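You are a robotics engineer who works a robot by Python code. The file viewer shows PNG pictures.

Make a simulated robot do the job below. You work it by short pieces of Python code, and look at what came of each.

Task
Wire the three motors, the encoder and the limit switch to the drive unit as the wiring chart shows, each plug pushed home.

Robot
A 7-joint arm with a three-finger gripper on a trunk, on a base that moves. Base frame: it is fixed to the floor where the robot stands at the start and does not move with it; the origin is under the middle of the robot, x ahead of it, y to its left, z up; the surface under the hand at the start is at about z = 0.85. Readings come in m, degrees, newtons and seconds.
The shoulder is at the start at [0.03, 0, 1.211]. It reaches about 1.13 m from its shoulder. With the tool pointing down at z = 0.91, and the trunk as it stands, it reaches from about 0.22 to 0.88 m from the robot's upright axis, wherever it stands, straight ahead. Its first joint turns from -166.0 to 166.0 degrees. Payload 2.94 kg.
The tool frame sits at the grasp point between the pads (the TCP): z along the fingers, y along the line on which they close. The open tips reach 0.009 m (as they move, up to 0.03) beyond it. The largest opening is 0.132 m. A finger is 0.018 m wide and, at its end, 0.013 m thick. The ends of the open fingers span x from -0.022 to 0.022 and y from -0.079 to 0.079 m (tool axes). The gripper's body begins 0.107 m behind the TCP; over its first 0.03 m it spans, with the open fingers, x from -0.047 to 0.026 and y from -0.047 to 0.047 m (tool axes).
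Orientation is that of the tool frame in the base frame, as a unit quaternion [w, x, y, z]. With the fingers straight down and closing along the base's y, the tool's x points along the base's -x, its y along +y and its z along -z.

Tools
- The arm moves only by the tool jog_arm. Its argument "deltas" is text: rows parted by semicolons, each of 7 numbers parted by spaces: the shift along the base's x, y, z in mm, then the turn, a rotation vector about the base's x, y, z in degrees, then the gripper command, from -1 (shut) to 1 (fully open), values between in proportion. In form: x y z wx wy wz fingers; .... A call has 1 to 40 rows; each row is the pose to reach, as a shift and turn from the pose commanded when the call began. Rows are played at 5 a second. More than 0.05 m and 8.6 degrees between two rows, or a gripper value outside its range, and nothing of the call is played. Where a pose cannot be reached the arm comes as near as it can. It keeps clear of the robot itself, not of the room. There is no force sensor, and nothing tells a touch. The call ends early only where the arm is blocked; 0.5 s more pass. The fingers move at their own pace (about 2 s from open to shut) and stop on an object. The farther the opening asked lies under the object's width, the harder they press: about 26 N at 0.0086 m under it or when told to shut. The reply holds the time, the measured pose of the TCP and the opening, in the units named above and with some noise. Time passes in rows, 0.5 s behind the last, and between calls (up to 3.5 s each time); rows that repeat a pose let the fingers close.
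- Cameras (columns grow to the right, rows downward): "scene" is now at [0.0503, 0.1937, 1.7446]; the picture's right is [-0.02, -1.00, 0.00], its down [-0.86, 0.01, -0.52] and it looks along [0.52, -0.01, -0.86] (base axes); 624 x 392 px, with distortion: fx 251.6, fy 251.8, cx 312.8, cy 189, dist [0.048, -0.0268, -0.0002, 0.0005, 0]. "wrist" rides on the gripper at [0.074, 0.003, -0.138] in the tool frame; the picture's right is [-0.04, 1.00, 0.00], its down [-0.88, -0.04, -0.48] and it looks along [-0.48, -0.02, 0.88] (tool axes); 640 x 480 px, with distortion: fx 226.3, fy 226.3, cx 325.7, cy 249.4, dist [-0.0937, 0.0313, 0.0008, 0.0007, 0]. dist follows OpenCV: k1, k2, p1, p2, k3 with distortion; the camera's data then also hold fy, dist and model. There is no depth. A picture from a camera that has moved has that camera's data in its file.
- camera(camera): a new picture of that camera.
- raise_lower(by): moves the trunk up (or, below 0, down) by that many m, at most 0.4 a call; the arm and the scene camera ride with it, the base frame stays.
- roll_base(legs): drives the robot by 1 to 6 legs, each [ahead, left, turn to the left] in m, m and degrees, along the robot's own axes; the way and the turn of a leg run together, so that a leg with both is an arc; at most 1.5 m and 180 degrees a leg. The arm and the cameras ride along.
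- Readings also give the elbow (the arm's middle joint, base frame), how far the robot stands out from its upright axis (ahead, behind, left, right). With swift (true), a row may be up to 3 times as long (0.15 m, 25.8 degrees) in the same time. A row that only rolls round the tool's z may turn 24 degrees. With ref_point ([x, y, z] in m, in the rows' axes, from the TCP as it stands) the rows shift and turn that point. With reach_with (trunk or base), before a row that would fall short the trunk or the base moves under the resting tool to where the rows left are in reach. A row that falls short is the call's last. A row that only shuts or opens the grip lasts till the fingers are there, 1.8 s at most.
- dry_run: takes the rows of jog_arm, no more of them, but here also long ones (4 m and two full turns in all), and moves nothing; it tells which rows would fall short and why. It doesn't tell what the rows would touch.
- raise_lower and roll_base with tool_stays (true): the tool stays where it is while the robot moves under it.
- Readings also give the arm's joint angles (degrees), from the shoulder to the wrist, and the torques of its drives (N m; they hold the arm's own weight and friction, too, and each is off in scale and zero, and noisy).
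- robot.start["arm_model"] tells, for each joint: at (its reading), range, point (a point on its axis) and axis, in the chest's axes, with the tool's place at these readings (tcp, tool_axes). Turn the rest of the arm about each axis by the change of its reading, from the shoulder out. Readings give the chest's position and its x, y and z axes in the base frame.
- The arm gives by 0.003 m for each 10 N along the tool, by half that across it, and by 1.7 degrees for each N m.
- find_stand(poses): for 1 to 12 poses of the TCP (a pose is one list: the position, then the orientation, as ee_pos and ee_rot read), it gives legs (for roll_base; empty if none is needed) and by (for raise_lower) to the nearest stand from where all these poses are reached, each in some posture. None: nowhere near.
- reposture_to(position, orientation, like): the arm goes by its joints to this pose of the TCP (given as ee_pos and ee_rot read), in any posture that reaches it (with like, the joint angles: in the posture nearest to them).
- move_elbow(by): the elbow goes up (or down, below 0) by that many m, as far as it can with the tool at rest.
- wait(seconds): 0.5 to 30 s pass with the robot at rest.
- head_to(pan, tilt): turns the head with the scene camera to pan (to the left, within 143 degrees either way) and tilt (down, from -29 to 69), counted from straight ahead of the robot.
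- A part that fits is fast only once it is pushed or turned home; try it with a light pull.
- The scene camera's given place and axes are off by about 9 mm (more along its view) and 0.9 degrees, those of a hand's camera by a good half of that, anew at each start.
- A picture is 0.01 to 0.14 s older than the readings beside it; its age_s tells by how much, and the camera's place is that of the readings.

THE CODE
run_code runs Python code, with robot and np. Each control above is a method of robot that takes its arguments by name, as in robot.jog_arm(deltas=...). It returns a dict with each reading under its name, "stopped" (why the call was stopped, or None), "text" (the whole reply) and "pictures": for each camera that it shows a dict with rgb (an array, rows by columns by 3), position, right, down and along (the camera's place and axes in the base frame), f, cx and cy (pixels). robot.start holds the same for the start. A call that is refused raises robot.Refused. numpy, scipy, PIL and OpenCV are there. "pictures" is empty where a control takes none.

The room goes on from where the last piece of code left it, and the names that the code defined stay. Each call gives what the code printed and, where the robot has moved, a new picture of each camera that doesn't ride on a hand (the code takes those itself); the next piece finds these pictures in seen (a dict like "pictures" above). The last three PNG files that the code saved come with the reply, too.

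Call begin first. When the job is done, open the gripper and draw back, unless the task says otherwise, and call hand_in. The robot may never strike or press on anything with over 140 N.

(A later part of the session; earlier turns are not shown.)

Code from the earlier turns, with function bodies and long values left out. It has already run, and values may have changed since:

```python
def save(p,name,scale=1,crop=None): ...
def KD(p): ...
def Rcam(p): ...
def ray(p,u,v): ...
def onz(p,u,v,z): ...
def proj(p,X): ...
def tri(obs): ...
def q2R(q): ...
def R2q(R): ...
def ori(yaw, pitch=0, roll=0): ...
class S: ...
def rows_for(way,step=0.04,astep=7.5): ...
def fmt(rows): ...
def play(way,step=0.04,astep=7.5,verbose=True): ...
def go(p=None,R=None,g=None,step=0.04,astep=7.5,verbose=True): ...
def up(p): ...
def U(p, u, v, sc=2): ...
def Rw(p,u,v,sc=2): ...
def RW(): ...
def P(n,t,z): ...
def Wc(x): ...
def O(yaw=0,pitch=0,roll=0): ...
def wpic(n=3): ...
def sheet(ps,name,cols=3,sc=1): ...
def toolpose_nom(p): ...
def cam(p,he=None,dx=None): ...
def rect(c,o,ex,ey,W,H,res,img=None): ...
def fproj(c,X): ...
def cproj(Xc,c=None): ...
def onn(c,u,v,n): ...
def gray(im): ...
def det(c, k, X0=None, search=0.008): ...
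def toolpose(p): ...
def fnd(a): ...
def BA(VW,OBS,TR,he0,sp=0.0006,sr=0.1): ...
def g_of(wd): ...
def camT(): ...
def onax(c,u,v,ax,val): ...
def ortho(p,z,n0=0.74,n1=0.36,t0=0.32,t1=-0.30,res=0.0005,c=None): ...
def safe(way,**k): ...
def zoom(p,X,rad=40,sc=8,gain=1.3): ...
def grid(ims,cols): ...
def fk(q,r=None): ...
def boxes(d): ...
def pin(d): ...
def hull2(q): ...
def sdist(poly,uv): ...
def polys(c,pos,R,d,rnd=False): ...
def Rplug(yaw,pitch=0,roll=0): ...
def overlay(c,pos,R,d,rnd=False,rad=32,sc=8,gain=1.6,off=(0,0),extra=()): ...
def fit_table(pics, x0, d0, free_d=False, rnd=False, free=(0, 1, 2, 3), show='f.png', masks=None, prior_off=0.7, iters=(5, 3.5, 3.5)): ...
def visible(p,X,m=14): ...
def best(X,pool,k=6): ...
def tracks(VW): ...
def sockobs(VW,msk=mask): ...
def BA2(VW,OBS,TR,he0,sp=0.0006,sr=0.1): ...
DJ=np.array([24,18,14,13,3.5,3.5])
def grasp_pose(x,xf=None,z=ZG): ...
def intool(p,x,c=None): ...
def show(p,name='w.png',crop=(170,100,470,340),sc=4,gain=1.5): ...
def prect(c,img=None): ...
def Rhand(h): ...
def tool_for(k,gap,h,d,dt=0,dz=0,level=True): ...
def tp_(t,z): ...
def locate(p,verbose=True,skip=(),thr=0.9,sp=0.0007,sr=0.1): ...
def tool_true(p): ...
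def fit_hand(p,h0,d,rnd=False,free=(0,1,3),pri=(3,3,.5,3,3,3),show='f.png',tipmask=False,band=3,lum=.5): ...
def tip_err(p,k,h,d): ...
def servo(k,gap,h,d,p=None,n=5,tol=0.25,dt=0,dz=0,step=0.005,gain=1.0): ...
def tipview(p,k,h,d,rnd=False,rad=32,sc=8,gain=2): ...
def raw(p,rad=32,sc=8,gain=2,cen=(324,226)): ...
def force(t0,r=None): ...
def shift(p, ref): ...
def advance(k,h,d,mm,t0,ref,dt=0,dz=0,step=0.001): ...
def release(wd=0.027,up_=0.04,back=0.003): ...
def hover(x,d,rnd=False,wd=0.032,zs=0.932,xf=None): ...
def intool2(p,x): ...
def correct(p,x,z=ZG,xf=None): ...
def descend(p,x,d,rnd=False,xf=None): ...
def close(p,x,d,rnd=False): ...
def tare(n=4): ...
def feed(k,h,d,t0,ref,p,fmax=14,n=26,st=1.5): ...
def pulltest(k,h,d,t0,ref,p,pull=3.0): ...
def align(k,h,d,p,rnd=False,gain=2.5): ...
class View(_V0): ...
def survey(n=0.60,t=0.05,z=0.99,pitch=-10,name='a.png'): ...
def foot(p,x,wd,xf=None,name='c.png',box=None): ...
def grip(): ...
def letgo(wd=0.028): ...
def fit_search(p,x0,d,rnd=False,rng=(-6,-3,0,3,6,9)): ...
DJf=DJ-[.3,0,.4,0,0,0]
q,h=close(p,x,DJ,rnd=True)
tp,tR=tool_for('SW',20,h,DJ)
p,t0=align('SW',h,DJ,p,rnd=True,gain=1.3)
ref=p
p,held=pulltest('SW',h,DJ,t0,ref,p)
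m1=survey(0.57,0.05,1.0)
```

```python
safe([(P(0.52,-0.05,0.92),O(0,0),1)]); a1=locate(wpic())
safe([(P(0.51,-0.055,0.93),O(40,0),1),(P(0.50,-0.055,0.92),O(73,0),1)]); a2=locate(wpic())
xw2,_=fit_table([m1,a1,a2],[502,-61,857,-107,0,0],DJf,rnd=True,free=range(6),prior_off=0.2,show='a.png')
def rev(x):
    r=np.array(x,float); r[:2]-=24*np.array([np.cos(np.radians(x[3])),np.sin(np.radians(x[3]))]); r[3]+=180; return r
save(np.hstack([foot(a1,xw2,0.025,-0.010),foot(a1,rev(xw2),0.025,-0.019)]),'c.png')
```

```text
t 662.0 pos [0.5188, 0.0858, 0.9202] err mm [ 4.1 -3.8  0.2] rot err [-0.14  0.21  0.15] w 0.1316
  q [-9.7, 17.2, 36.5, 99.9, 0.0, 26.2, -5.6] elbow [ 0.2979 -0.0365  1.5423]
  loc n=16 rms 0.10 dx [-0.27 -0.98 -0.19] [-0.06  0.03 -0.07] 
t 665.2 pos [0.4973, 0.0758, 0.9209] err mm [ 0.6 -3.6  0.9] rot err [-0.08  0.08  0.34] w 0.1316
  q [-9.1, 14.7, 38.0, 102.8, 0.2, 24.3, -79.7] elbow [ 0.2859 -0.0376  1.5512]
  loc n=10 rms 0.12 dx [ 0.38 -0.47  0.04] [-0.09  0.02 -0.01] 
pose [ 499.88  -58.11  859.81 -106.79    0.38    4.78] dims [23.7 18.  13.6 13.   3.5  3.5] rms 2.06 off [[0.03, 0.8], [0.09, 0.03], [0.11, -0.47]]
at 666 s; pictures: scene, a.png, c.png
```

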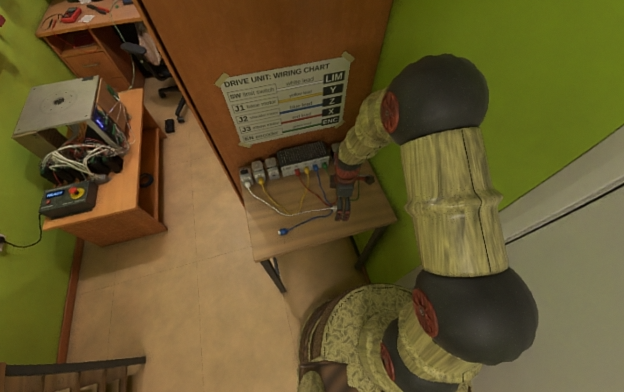

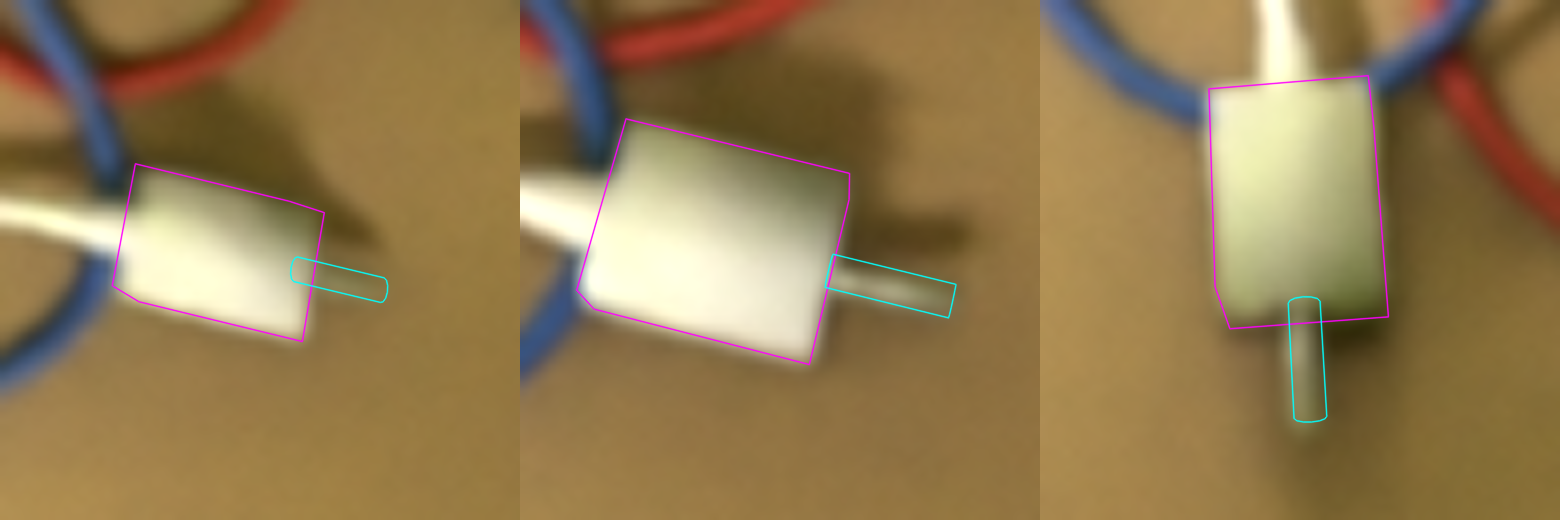

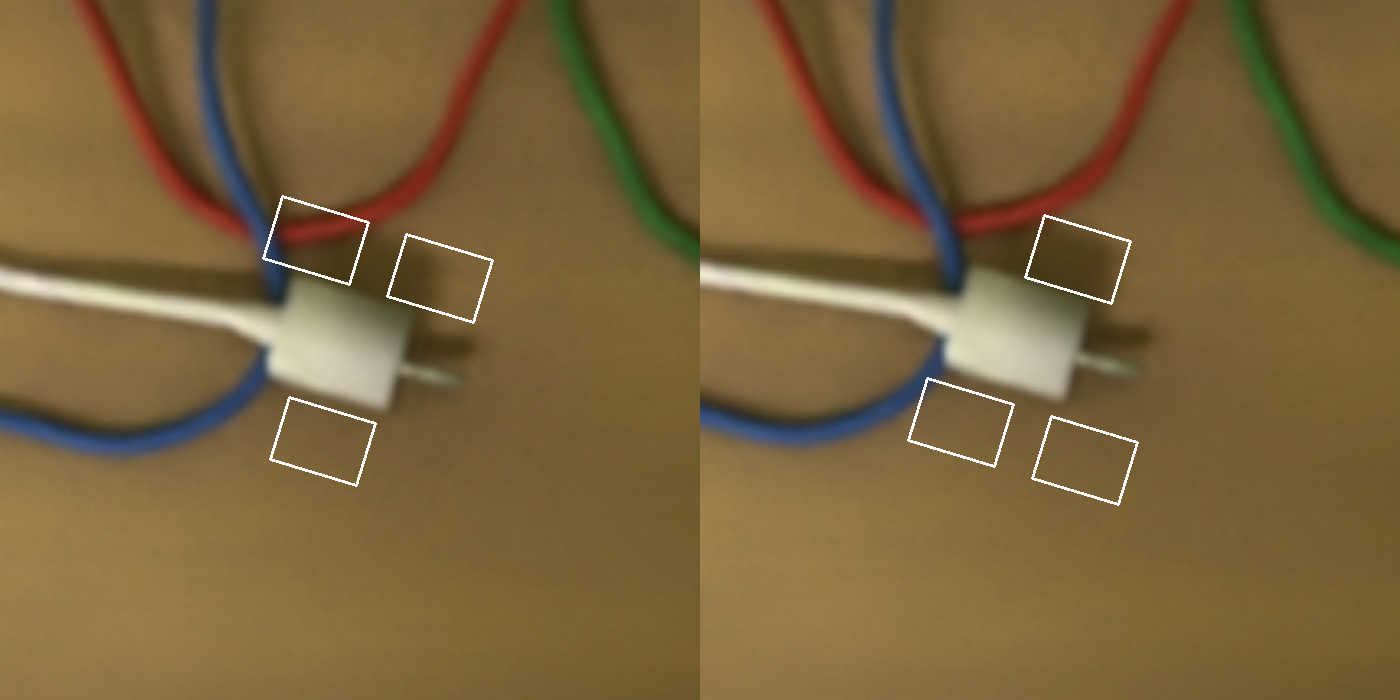

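```python
xw2,_=fit_table([m1,a1,a2],[501,-59,857,-107,0,0],DJf,rnd=True,free=(0,1,3),prior_off=0.2,show='a.png')
gp,gR=grasp_pose(rev(xw2),-0.0235)
play([(S.p,S.R,g_of(0.026))]); robot.wait(seconds=2)
safe([(gp+[0,0,0.02],gR,S.g)],step=0.01)
p=locate(wpic()); x,_=fit_table([p],xw2,DJf,rnd=True,free=(0,1,3),prior_off=0.01,show='f.png',iters=(4,3)); print(intool2(p,rev(x))); show(p,gain=1.3)
```

```text
pose [ 500.28  -58.05  857.   -106.29    0.      0.  ] dims [23.7 18.  13.6 13.   3.5  3.5] rms 1.96 off [[-0.6, 0.01], [-0.05, 0.47], [0.87, 0.39]]
t 667.8 pos [0.4974, 0.0756, 0.9208] err mm [ 0.7 -3.8  0.8] rot err [0.08 0.24 0.02] w 0.0258
t 670.7 pos [0.4986, 0.0731, 0.9017] err mm [ 1.1 -4.  -0.1] rot err [ 0.16  0.32 -0.28] w 0.0258
  q [-8.7, 16.6, 38.8, 101.7, 0.4, 22.9, -80.6] elbow [ 0.2971 -0.038   1.5372]
  loc n=6 rms 0.09 dx [ 0.23 -0.41  0.97] [ 0.01 -0.07 -0.02] 
pose [ 500.4   -57.26  857.   -105.97    0.      0.  ] dims [23.7 18.  13.6 13.   3.5  3.5] rms 2.87 off [[0.0, -0.0]]
(array([-27.84,   0.81,  45.02]), array([ 0.25,  0.02, -0.51]))
at 671 s; pictures: scene, a.png, f.png, w.png
```

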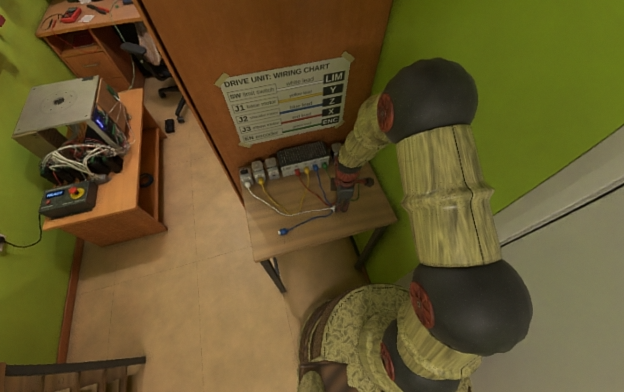

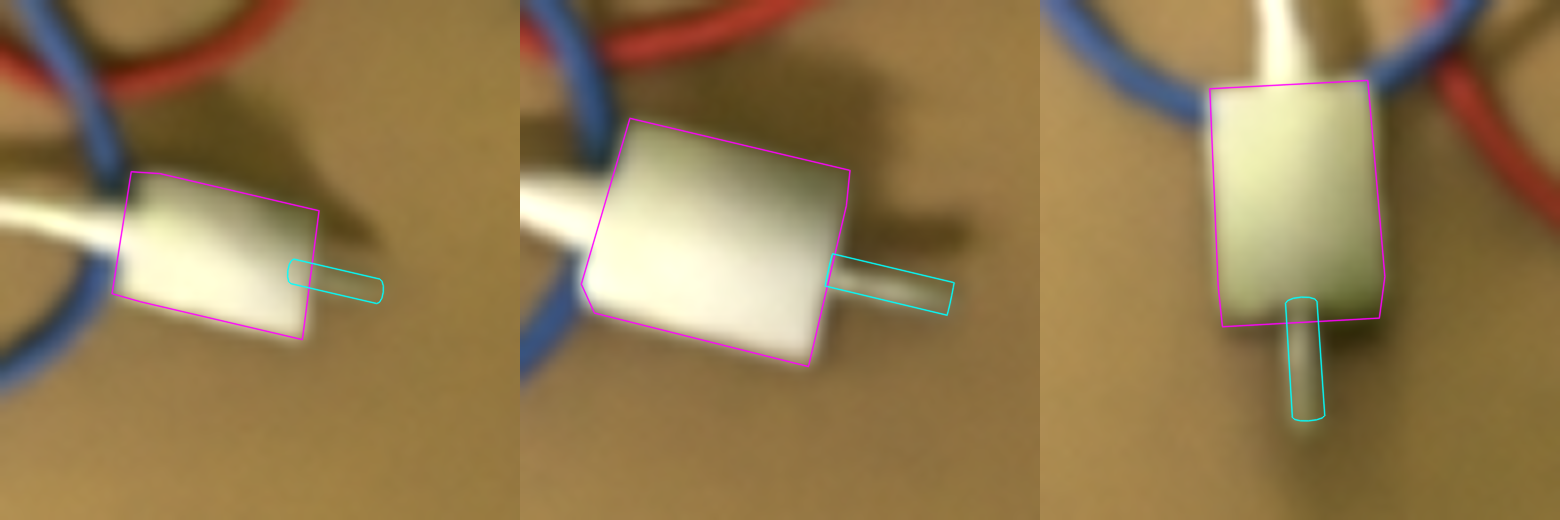

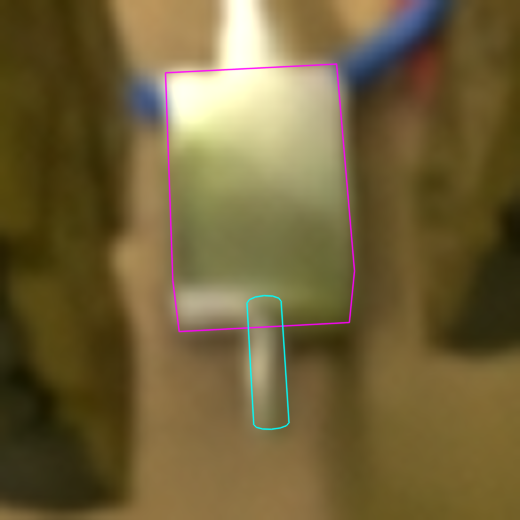

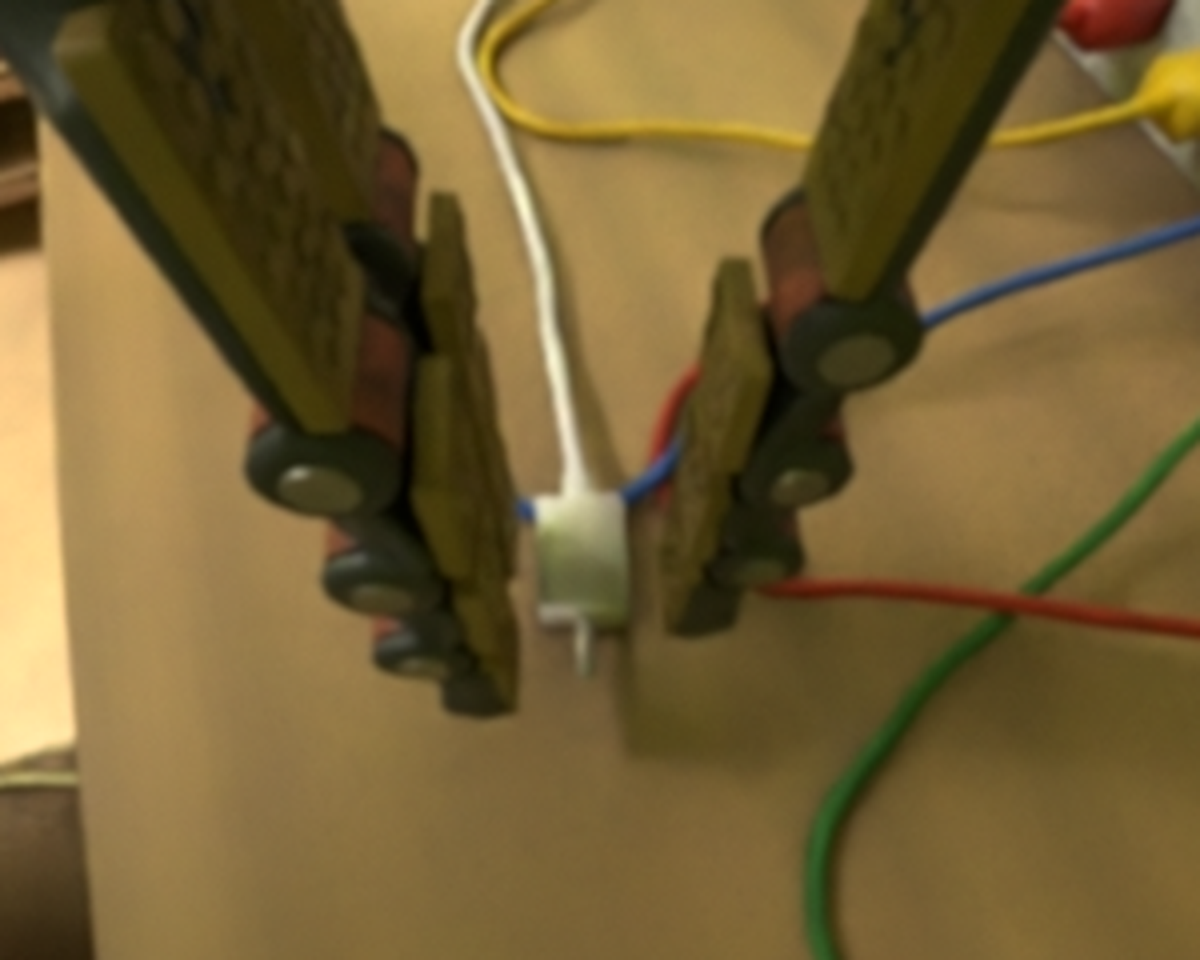

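```python
gp,gR=correct(p,rev(x),xf=-0.0235); t0=np.array(S.last['joint torques'])
safe([(gp+[0,0,0.012],gR,S.g),(gp,gR,S.g,0.004)],step=0.01)
p=locate(wpic()); x,_=fit_table([p],x,DJf,rnd=True,free=(0,1,3),prior_off=0.01,show=None,iters=(3.5,3)); it=intool2(p,rev(x)); print(it,force(t0)); show(p,gain=1.3)
assert abs(it[0][0]+23.5)<1.6 and abs(it[0][1])<2
q=grip(); zg=tool_true(p)[0][2]
gp,gR=grasp_pose(rev([665,115,857,-12,0,0]),-0.0235,z=zg+0.0006); print(Wc(gp))
safe([(S.p+[0,0,0.02],S.R,-1,0.005),(P(0.52,-0.045,0.945),O(85),-1,0.01),(P(0.60,0.0,0.96),O(120),-1,0.012),(P(0.65,0.07,0.955),O(150),-1,0.012),(gp+[0,0,0.045],gR,-1,0.01)],astep=5)
p=wpic(); save(up(p),'a.png',2)
```

```text
t 672.3 pos [0.497, 0.0777, 0.8822] err mm [ 0.5 -3.8  0.6] rot err [ 0.11  0.17 -0.23] w 0.0258
  q [-9.3, 18.4, 40.0, 100.8, 0.0, 20.4, -80.2] elbow [ 0.3107 -0.0383  1.5267]
  loc n=3 rms 0.09 dx [ 0.1  -0.5  -0.09] [-0.01  0.01 -0.03] 
pose [ 500.38  -57.23  857.   -105.42    0.      0.  ] dims [23.7 18.  13.6 13.   3.5  3.5] rms 2.33 off [[0.0, 0.0]]
(array([-23.81,  -0.23,  25.21]), array([-0.12, -0.01, -0.59])) [ 0.  -1.4 -0.7]
w 0.0181
[0.6644 0.1148 0.8828]
t 682.3 pos [0.6121, 0.2845, 0.9287] err mm [ 1.8 -2.2  0.9] rot err [ 0.1   0.35 -0.27] w 0.0181
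  q [-25.8, 33.5, 28.1, 77.7, 0.3, 40.6, -157.6] elbow [0.3655 0.0546 1.49  ]
at 683 s; pictures: scene, w.png, a.png
```

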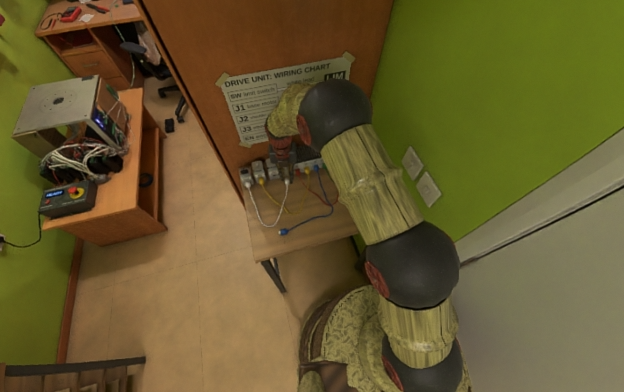

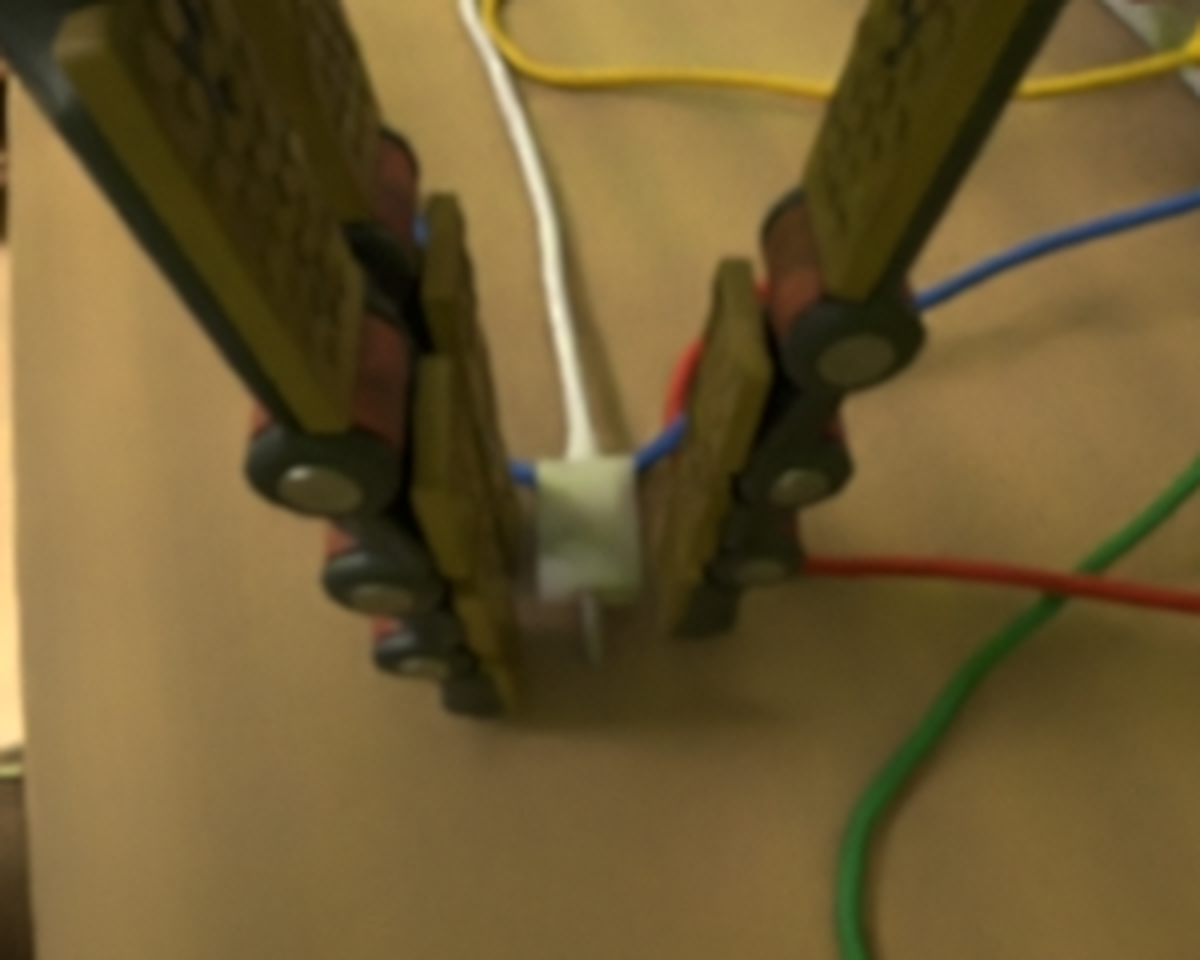

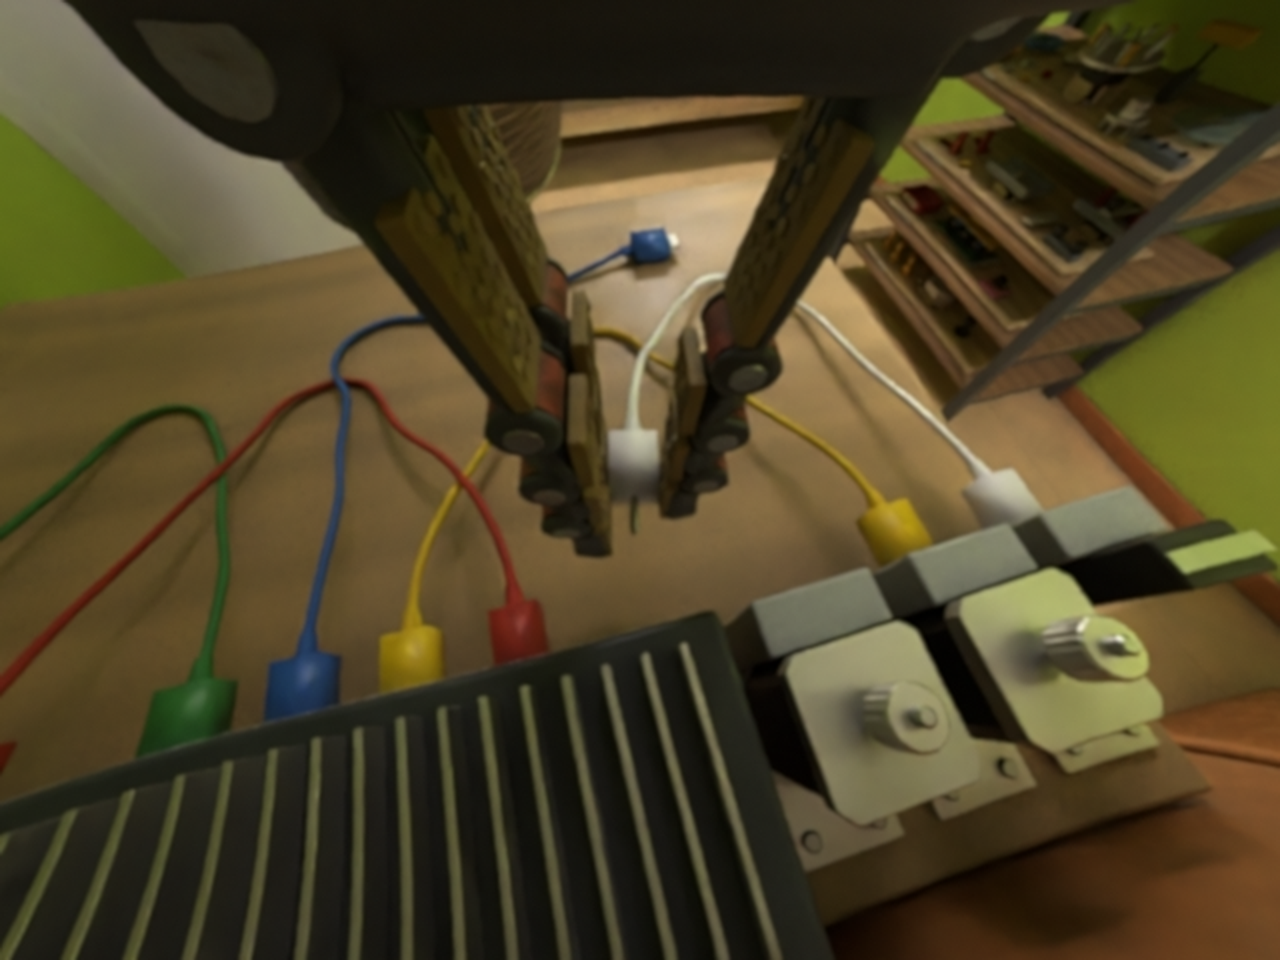

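```python
safe([(gp+[0,0,0.01],gR,-1,0.007)]); p=wpic(); tp,tR=toolpose(p); t0=tare(2)
tgt=gp.copy(); tgt[2]=0.8828
safe([(S.p+tgt-tp,S.R,-1,0.003)]); p=wpic(); print(Wc(toolpose(p)[0]),force(t0))
letgo(0.028)
safe([(P(0.645,0.115,0.965),S.R,S.g),(P(0.64,0.115,0.965),O(80),S.g),(P(0.64,0.118,0.965),O(-5),g_of(0.03)),(P(0.64,0.118,0.925),O(-5),g_of(0.03),0.02)])
p=locate(wpic()); save(up(p),'a.png',2)
```

```text
t 684.4 pos [0.614, 0.2842, 0.8914] err mm [ 3.7 -2.5 -1.4] rot err [ 0.11  0.23 -0.27] w 0.0181
  q [-25.8, 36.7, 29.0, 76.1, 0.4, 37.9, -157.6] elbow [0.3774 0.0589 1.4662]
t 687.1 pos [0.6106, 0.2871, 0.8844] err mm [ 2.6 -2.9  0.2] rot err [ 0.1   0.35 -0.27] w 0.0181
  q [-26.2, 37.2, 29.3, 76.1, 0.4, 37.3, -157.3] elbow [0.3773 0.0568 1.4616]
[0.6626 0.1151 0.8844] [ 0.3  0.4 -1.1]
t 690.9 pos [0.6109, 0.2869, 0.9353] err mm [ 2.9 -3.1  1.1] rot err [0.11 0.23 0.19] w 0.0278
  q [-26.1, 33.1, 27.9, 77.7, 0.3, 41.2, -157.7] elbow [0.3614 0.0534 1.4873]
t 696.8 pos [0.5875, 0.2813, 0.9259] err mm [ 1.6 -2.   0.9] rot err [ 0.11  0.01 -0.27] w 0.0304
  q [-26.7, 30.3, 30.4, 81.0, 0.0, 37.8, 16.4] elbow [0.3513 0.0563 1.4967]
  loc n=15 rms 0.08 dx [ 0.53 -0.72  0.41] [ 0.03 -0.02 -0.01]
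at 697 s; pictures: scene, a.png
```

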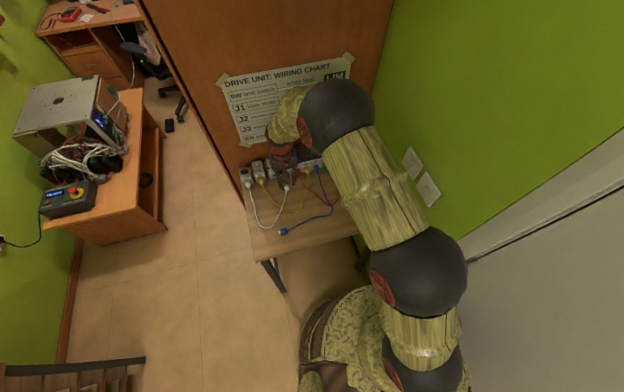

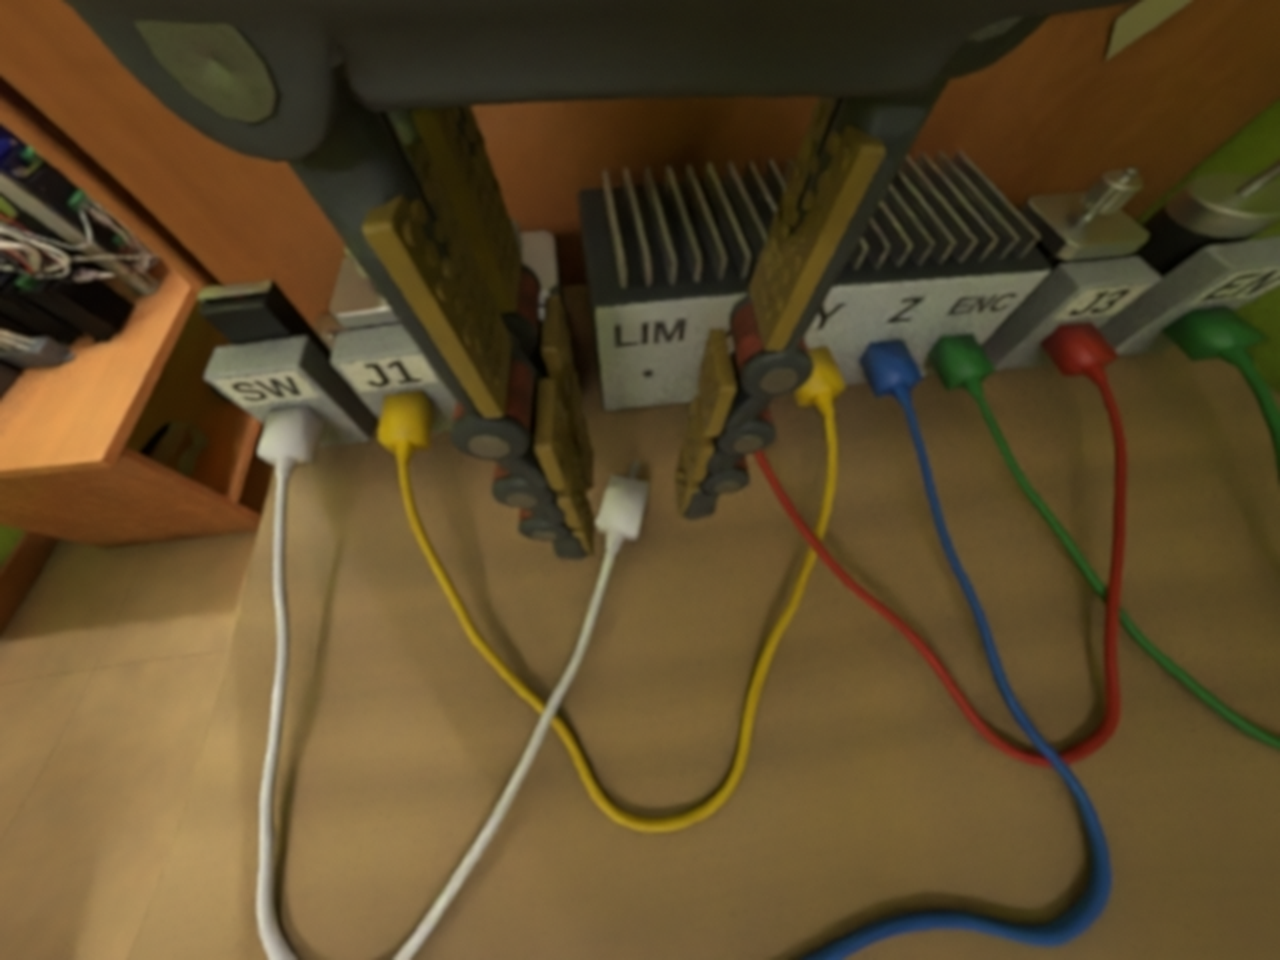

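```python
c=p['cam']; a=Wc(onz(*U(c,629,480),0.864)); b=Wc(onz(*U(c,618,528),0.864)); x0=[a[0]*1e3,a[1]*1e3,857,np.degrees(np.arctan2(a[1]-b[1],a[0]-b[0])),0,0]; print(x0)
xw2,_=fit_table([p],x0,DJf,rnd=True,free=(0,1,3),prior_off=0.01,show='a.png')
p,x=hover(xw2,DJ,rnd=True,wd=0.03,zs=0.92)
```

```text
[np.float64(664.4485073984049), np.float64(113.44972622311728), 857, np.float64(-19.235494049205148), 0, 0]
pose [665.81 113.02 857.   -22.42   0.     0.  ] dims [23.7 18.  13.6 13.   3.5  3.5] rms 1.38 off [[-0.0, 0.0]]
t 698.2 pos [0.5904, 0.2864, 0.9215] err mm [ 1.9 -2.2  1.5] rot err [0.36 0.21 0.06] w 0.0304
  q [-26.8, 31.4, 30.2, 79.9, 0.6, 38.1, 33.4] elbow [0.3543 0.0563 1.4913]
t 699.6 pos [0.5912, 0.2853, 0.903] err mm [ 2.7 -3.3  1.2] rot err [ 0.21 -0.24  0.18] w 0.0304
  q [-26.9, 32.7, 30.9, 79.5, 0.2, 36.3, 33.7] elbow [0.3608 0.0613 1.4816]
  loc n=14 rms 0.13 dx [-0.33  0.32 -0.64] [-0.04  0.    0.06] 
pose [665.56 112.9  857.   -22.49   0.     0.  ] dims [24.  18.  14.  13.   3.5  3.5] rms 0.82 off [[0.0, -0.0]]
(array([-21.17,   2.01,  45.39]), array([0.24, 0.16, 0.26])) 0.0304 [0.645  0.1189 0.9023]
at 700 s; pictures: scene, a.png, f.png, w.png
```

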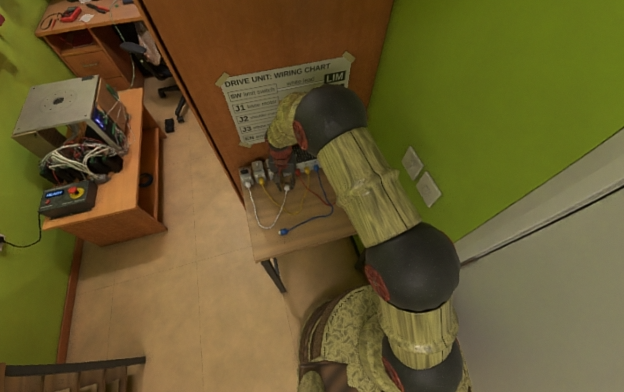

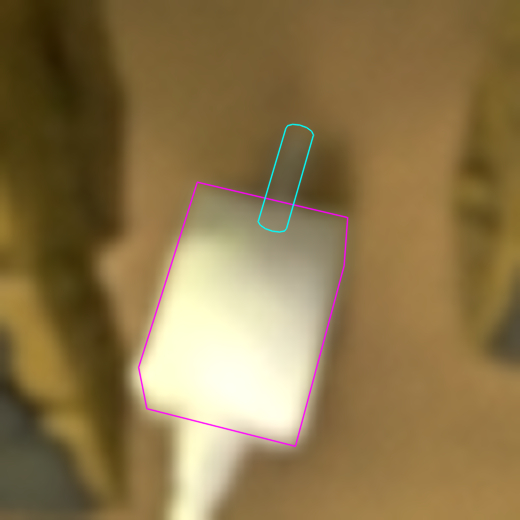

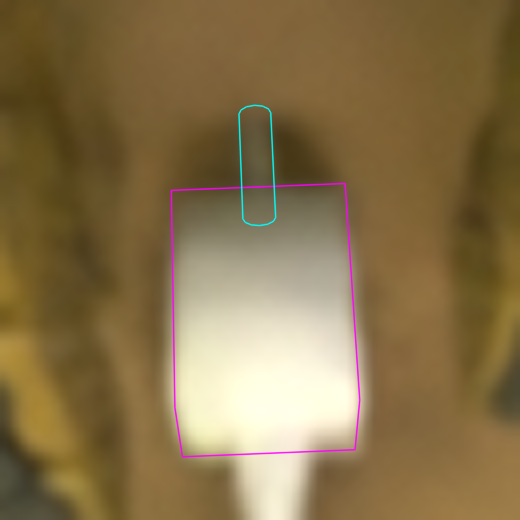

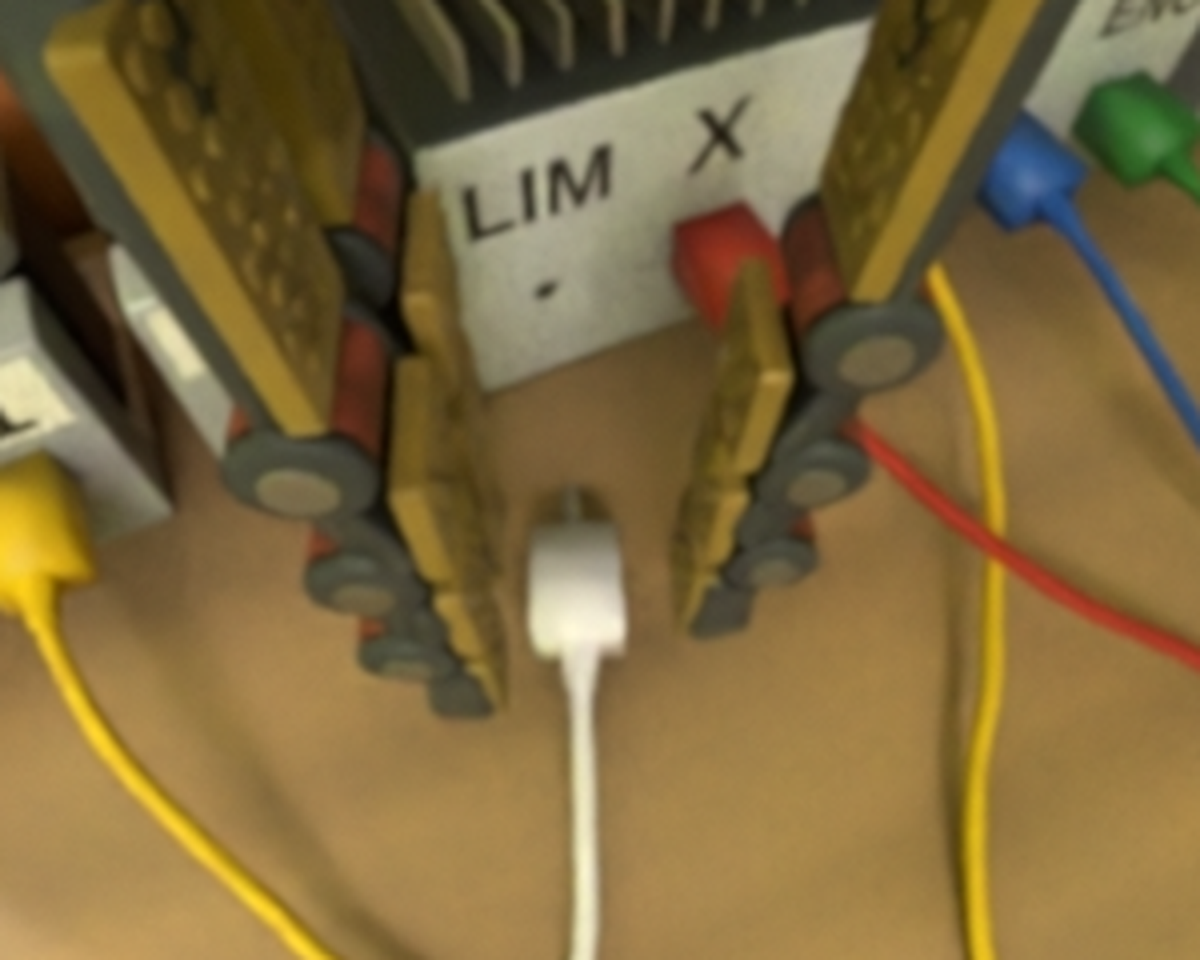

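```python
p,x=descend(p,x,DJ,rnd=True); q,h=close(p,x,DJ,rnd=True); pg=q
assert 0.017<q['w']<0.0195
save(np.hstack([raw(p,gain=1.3),raw(q,gain=1.3)]),'a.png')
tp,tR=tool_for('LIM',20,h,DJ); print(Wc(tp))
safe([(S.p+[0,0,0.024],S.R,-1,0.006),(tp+P(-0.002,0.003,0),tR,-1,0.006)],astep=4)
p=locate(wpic(),2); h2=fit_hand(p,h,DJ,rnd=True,free=(0,1),show='c.png'); print(tip_err(p,'LIM',h,DJ)); show(p,gain=1.3)
```

```text
t 701.2 pos [0.5871, 0.2884, 0.8816] err mm [ 0.8 -3.1  0.3] rot err [-0.02 -0.29  0.09] w 0.0304
  q [-27.3, 34.6, 31.5, 78.6, -0.3, 35.0, 34.8] elbow [0.3695 0.0619 1.4655]
  loc n=8 rms 0.19 dx [ 0.29 -0.63  0.48] [-0.   -0.02  0.05] 
pose [664.9  113.15 857.   -21.98   0.     0.  ] dims [24.  18.  14.  13.   3.5  3.5] rms 0.93 off [[-0.0, -0.0]]
(array([-23.84,   0.98,  24.65]), array([-0.12,  0.1 , -0.59])) 0.0304 [0.6425 0.1215 0.8816] F [ 0.1 -0.7 -0.2]
  loc n=7 rms 0.24 dx [-0.98 -0.02 -0.84] [-0.03  0.    0.06] 
pose [664.83 113.54 857.   -21.81   0.     0.  ] dims [24.  18.  14.  13.   3.5  3.5] rms 0.71 off [[-0.0, 0.0]]
(array([-23.67,  -0.52,  24.61]), array([-0.19,  0.13, -0.32])) 0.0304 [0.6431 0.123  0.8816] F [ 0.1 -0.5  0.2]
zs [np.float64(24.61), np.float64(24.87), np.float64(24.95), np.float64(24.93)] w 0.018 cmd z 0.8814651983767481
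  hand [-24.8   -0.3   24.84   0.     0.     0.  ] rms 1.13
[0.6545 0.0982 0.9049]
t 709.7 pos [0.6054, 0.2671, 0.9061] err mm [ 3.  -3.4  1.2] rot err [-0.14  0.21 -0.19] w 0.018
  q [-24.9, 33.3, 30.4, 78.5, -0.1, 37.7, 9.7] elbow [0.3661 0.0475 1.4768]
  loc n=14 rms 0.15 dx [-0.41 -0.14 -0.14] [-0.01 -0.    0.04] SWl SWll SWlr J1l J1ll J1lr LIMs LIMl Yl Zl ENCl ENCll ENClr J3ll
  hand [-24.35  -0.93  24.84   0.     0.     0.  ] rms 1.50
(array([-21.2028,  -1.2773,   0.7027]), array([-0.0901, -0.2707, -0.1046]))
at 710 s; pictures: scene, a.png, c.png, w.png
```

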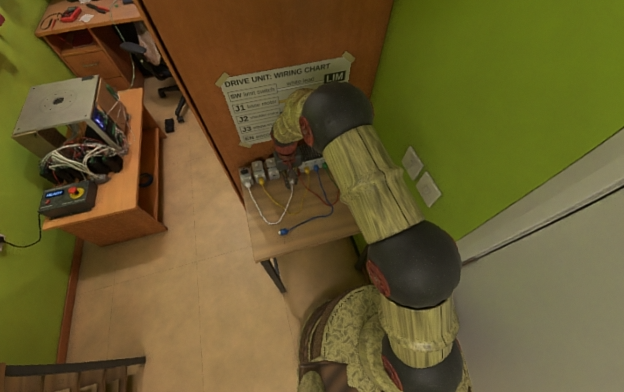

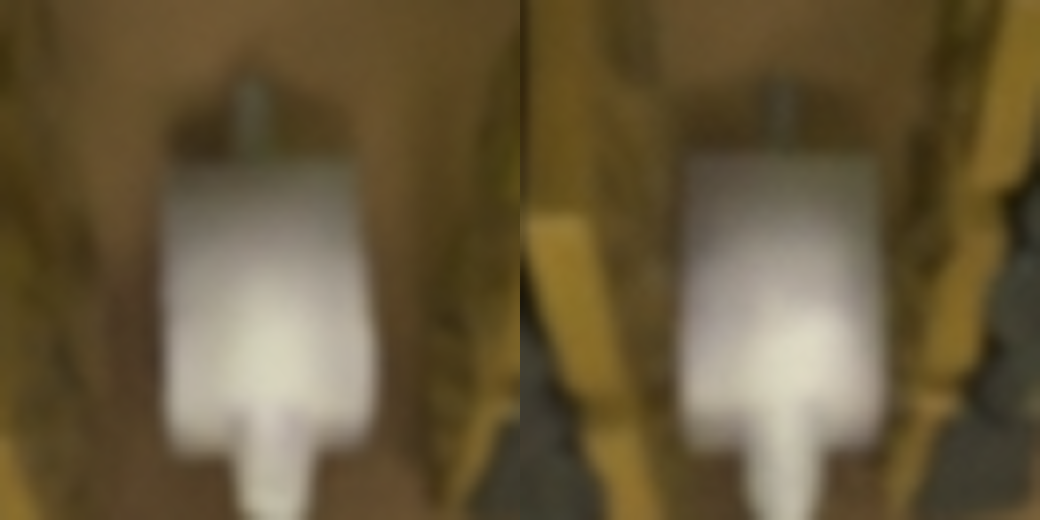

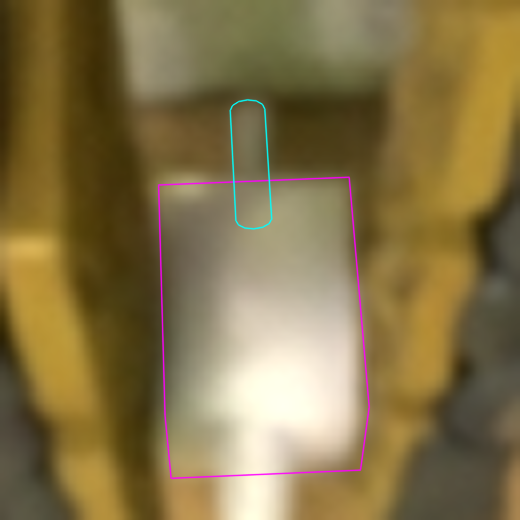

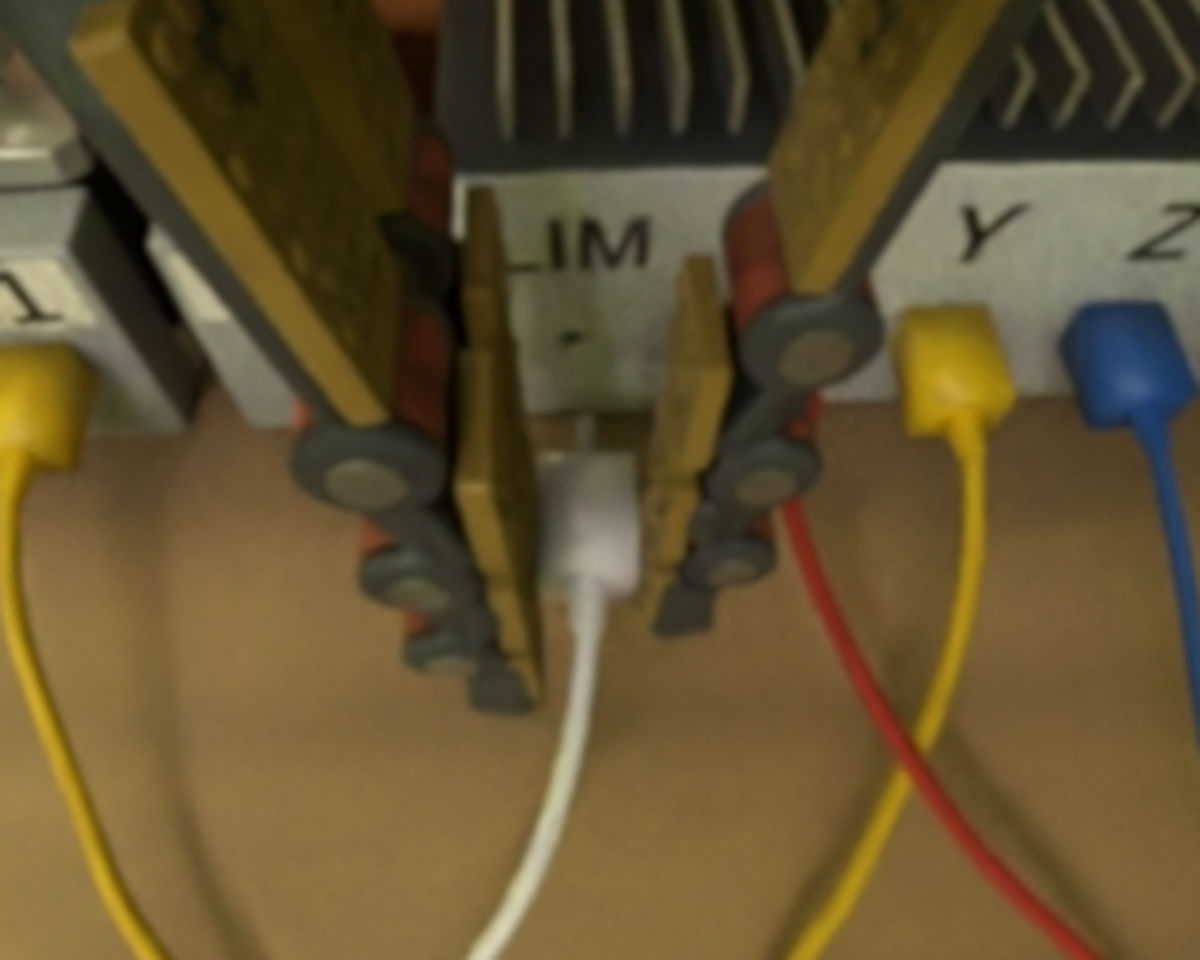

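```python
h[0]=-24.5; h[1]=-0.7
p,t0=align('LIM',h,DJ,p,rnd=True,gain=1.3); ref=p
show(p)
```

```text
tip [-21.5   -1.68   0.7 ] ang [-0.09 -0.27 -0.1 ] tq [0.44, -41.59, -23.23, -8.64, 0.25, -0.07, 0.15]
  tip [-8.17 -0.18  0.68] ang [-0.11  0.23  0.19] tq [-0.19, -42.02, -23.32, -9.28, 0.2, 0.03, 0.09]
  tip [-8.17 -0.18  0.68] ang [-0.11  0.23  0.19] tq [-0.19, -42.02, -23.32, -9.28, 0.2, 0.03, 0.09]
  tip [-4.59  0.91 -0.3 ] ang [-0.13  0.2   0.16] tq [1.03, -42.83, -23.61, -9.17, 0.25, -0.06, 0.09]
  tip [-3.85 -0.37 -0.27] ang [-0.12  0.18  0.17] tq [0.65, -43.64, -23.04, -8.99, 0.16, -0.06, 0.13]
  tip [-3.82 -0.42 -0.3 ] ang [-0.11  0.19  0.18] tq [1.23, -43.04, -23.05, -9.16, 0.1, -0.07, 0.14]
  tip [-2.53  0.26 -0.21] ang [-0.12  0.21  0.16] tq [0.8, -42.79, -23.71, -9.51, 0.18, -0.05, 0.09]
at 717 s; pictures: scene, b.png, w.png
```

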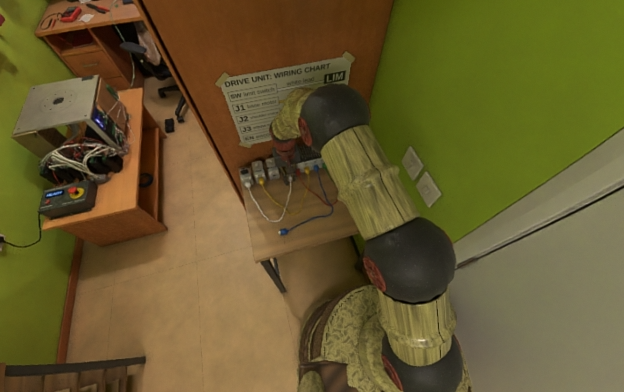

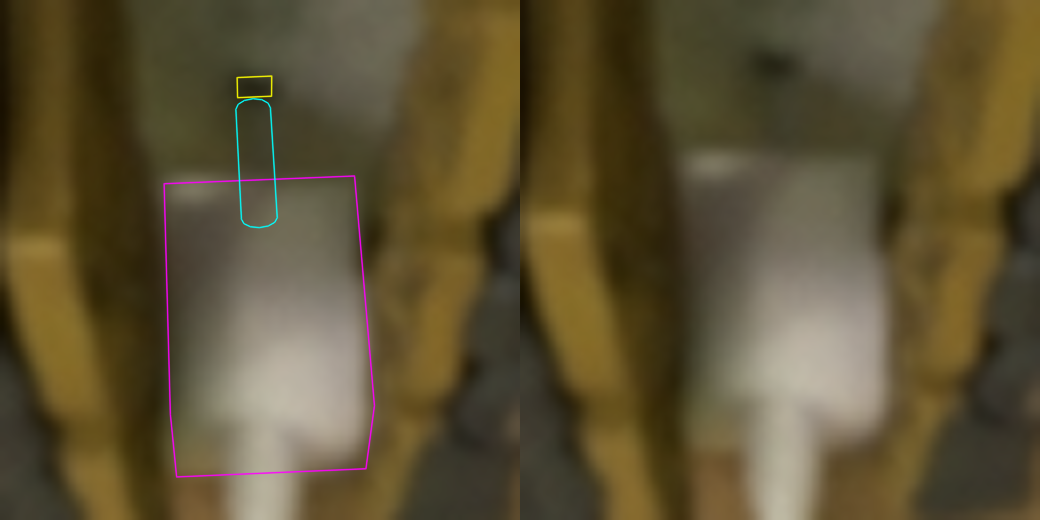

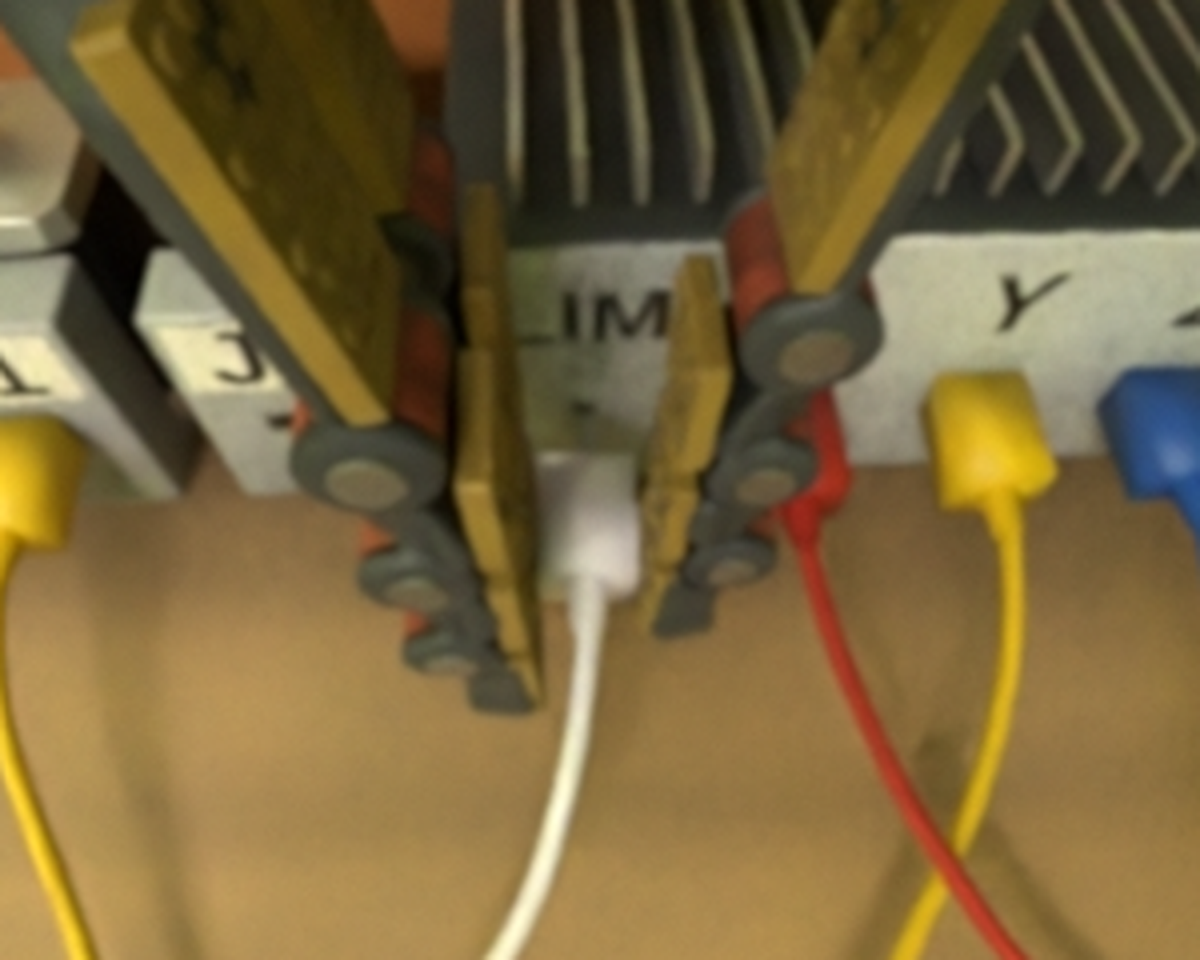

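```python
p,ok=feed('LIM',h,DJ,t0,ref,p,st=1.2,n=28)
print(ok)
```

```text
adv 1.2 tip [-1.4  -0.1  -0.26] ang [-0.11  0.2   0.16] F [-0.1  0.4  0.5] slip px 0.09 w 0.018 cmd [673.1 102.8 904.3]
  adv 1.2 tip [ 0.83  0.39 -0.39] ang [-0.13  0.18  0.17] F [-0.   0.1  0.4] slip px 0.06 w 0.018 cmd [674.3 102.8 904.5]
  adv 1.2 tip [1.74 0.41 0.23] ang [-0.08  0.24  0.19] F [ 0.6 -0.7 -0.5] slip px 0.08 w 0.018 cmd [675.5 102.8 904.5]
  adv 1.2 tip [2.4  0.36 0.19] ang [-0.04  0.18  0.21] F [ 1.  -0.8  0.1] slip px 0.01 w 0.018 cmd [676.7 102.8 904.5]
  adv 1.2 tip [3.28 0.44 0.11] ang [-0.2   0.23  0.1 ] F [ 2.1  0.3 -0.7] slip px 0.01 w 0.018 cmd [677.9 102.8 904.5]
  adv 1.2 tip [5.26 0.35 0.13] ang [-0.13  0.26  0.17] F [ 1.5 -0.1 -0.6] slip px 0.23 w 0.018 cmd [679.1 102.8 904.5]
  adv 1.2 tip [5.58 0.37 0.15] ang [-0.22  0.07  0.11] F [2.1 0.7 0.8] slip px 0.22 w 0.018 cmd [680.3 102.8 904.5]
  adv 1.2 tip [6.54 0.33 0.16] ang [-0.04  0.08  0.2 ] F [ 2.5 -0.5  1. ] slip px 0.6 w 0.018 cmd [681.5 102.8 904.5]
  adv 1.2 tip [ 6.85  0.22 -0.14] ang [0.01 0.15 0.23] F [ 3.9 -1.5 -1.1] slip px 1.01 w 0.018 cmd [682.7 102.8 904.5]
  adv 1.2 tip [ 7.5   0.22 -0.18] ang [ 0.06 -0.01  0.25] F [ 4.1 -1.5  0.1] slip px 0.89 w 0.018 cmd [683.9 102.8 904.5]
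  adv 1.2 tip [ 8.49  0.16 -0.47] ang [ 0.04 -0.13  0.23] F [ 5.2 -1.4 -0.1] slip px 1.38 w 0.018 cmd [685.1 102.8 904.5]
  adv 1.2 tip [ 8.78  0.07 -0.87] ang [-0.01 -0.28  0.19] F [ 6.9 -0.4 -0.6] slip px 1.3 w 0.018 cmd [686.3 102.8 904.5]
  adv 1.2 tip [ 8.9   0.08 -0.91] ang [-0.03 -0.4   0.16] F [ 7.3 -0.7  1.2] slip px 1.08 w 0.018 cmd [687.5 102.8 904.5]
  adv 1.2 tip [11.85 -0.03 -1.21] ang [ 0.15 -0.4   0.01] F [ 5.9 -0.8 -0.1] slip px 1.54 w 0.018 cmd [688.7 102.8 904.5]
  adv 1.2 tip [12.75 -0.   -1.11] ang [ 0.12 -0.55 -0.03] F [ 6.2 -0.6  1.6] slip px 1.71 w 0.018 cmd [689.9 102.8 904.5]
  adv 1.2 tip [13.24  0.   -1.18] ang [ 0.15 -0.62 -0.04] F [ 8.1 -0.1  1. ] slip px 1.42 w 0.018 cmd [691.1 102.8 904.5]
  adv 1.2 tip [13.3  -0.01 -1.2 ] ang [ 0.06 -0.9  -0.14] F [10.1  1.   1.9] slip px 1.54 w 0.018 cmd [692.3 102.8 904.5]
  adv 1.2 tip [13.36 -0.03 -1.26] ang [ 0.13 -0.92 -0.11] F [12.4  0.5  0.1] slip px 0.9 w 0.018 cmd [693.5 102.8 904.5]
  adv 1.2 tip [13.44 -0.15 -1.61] ang [ 0.21 -1.13 -0.04] F [14.2  0.1 -1.4] slip px 1.9 w 0.018 cmd [694.7 102.8 904.5]
True
at 738 s; pictures: scene, a.png
```

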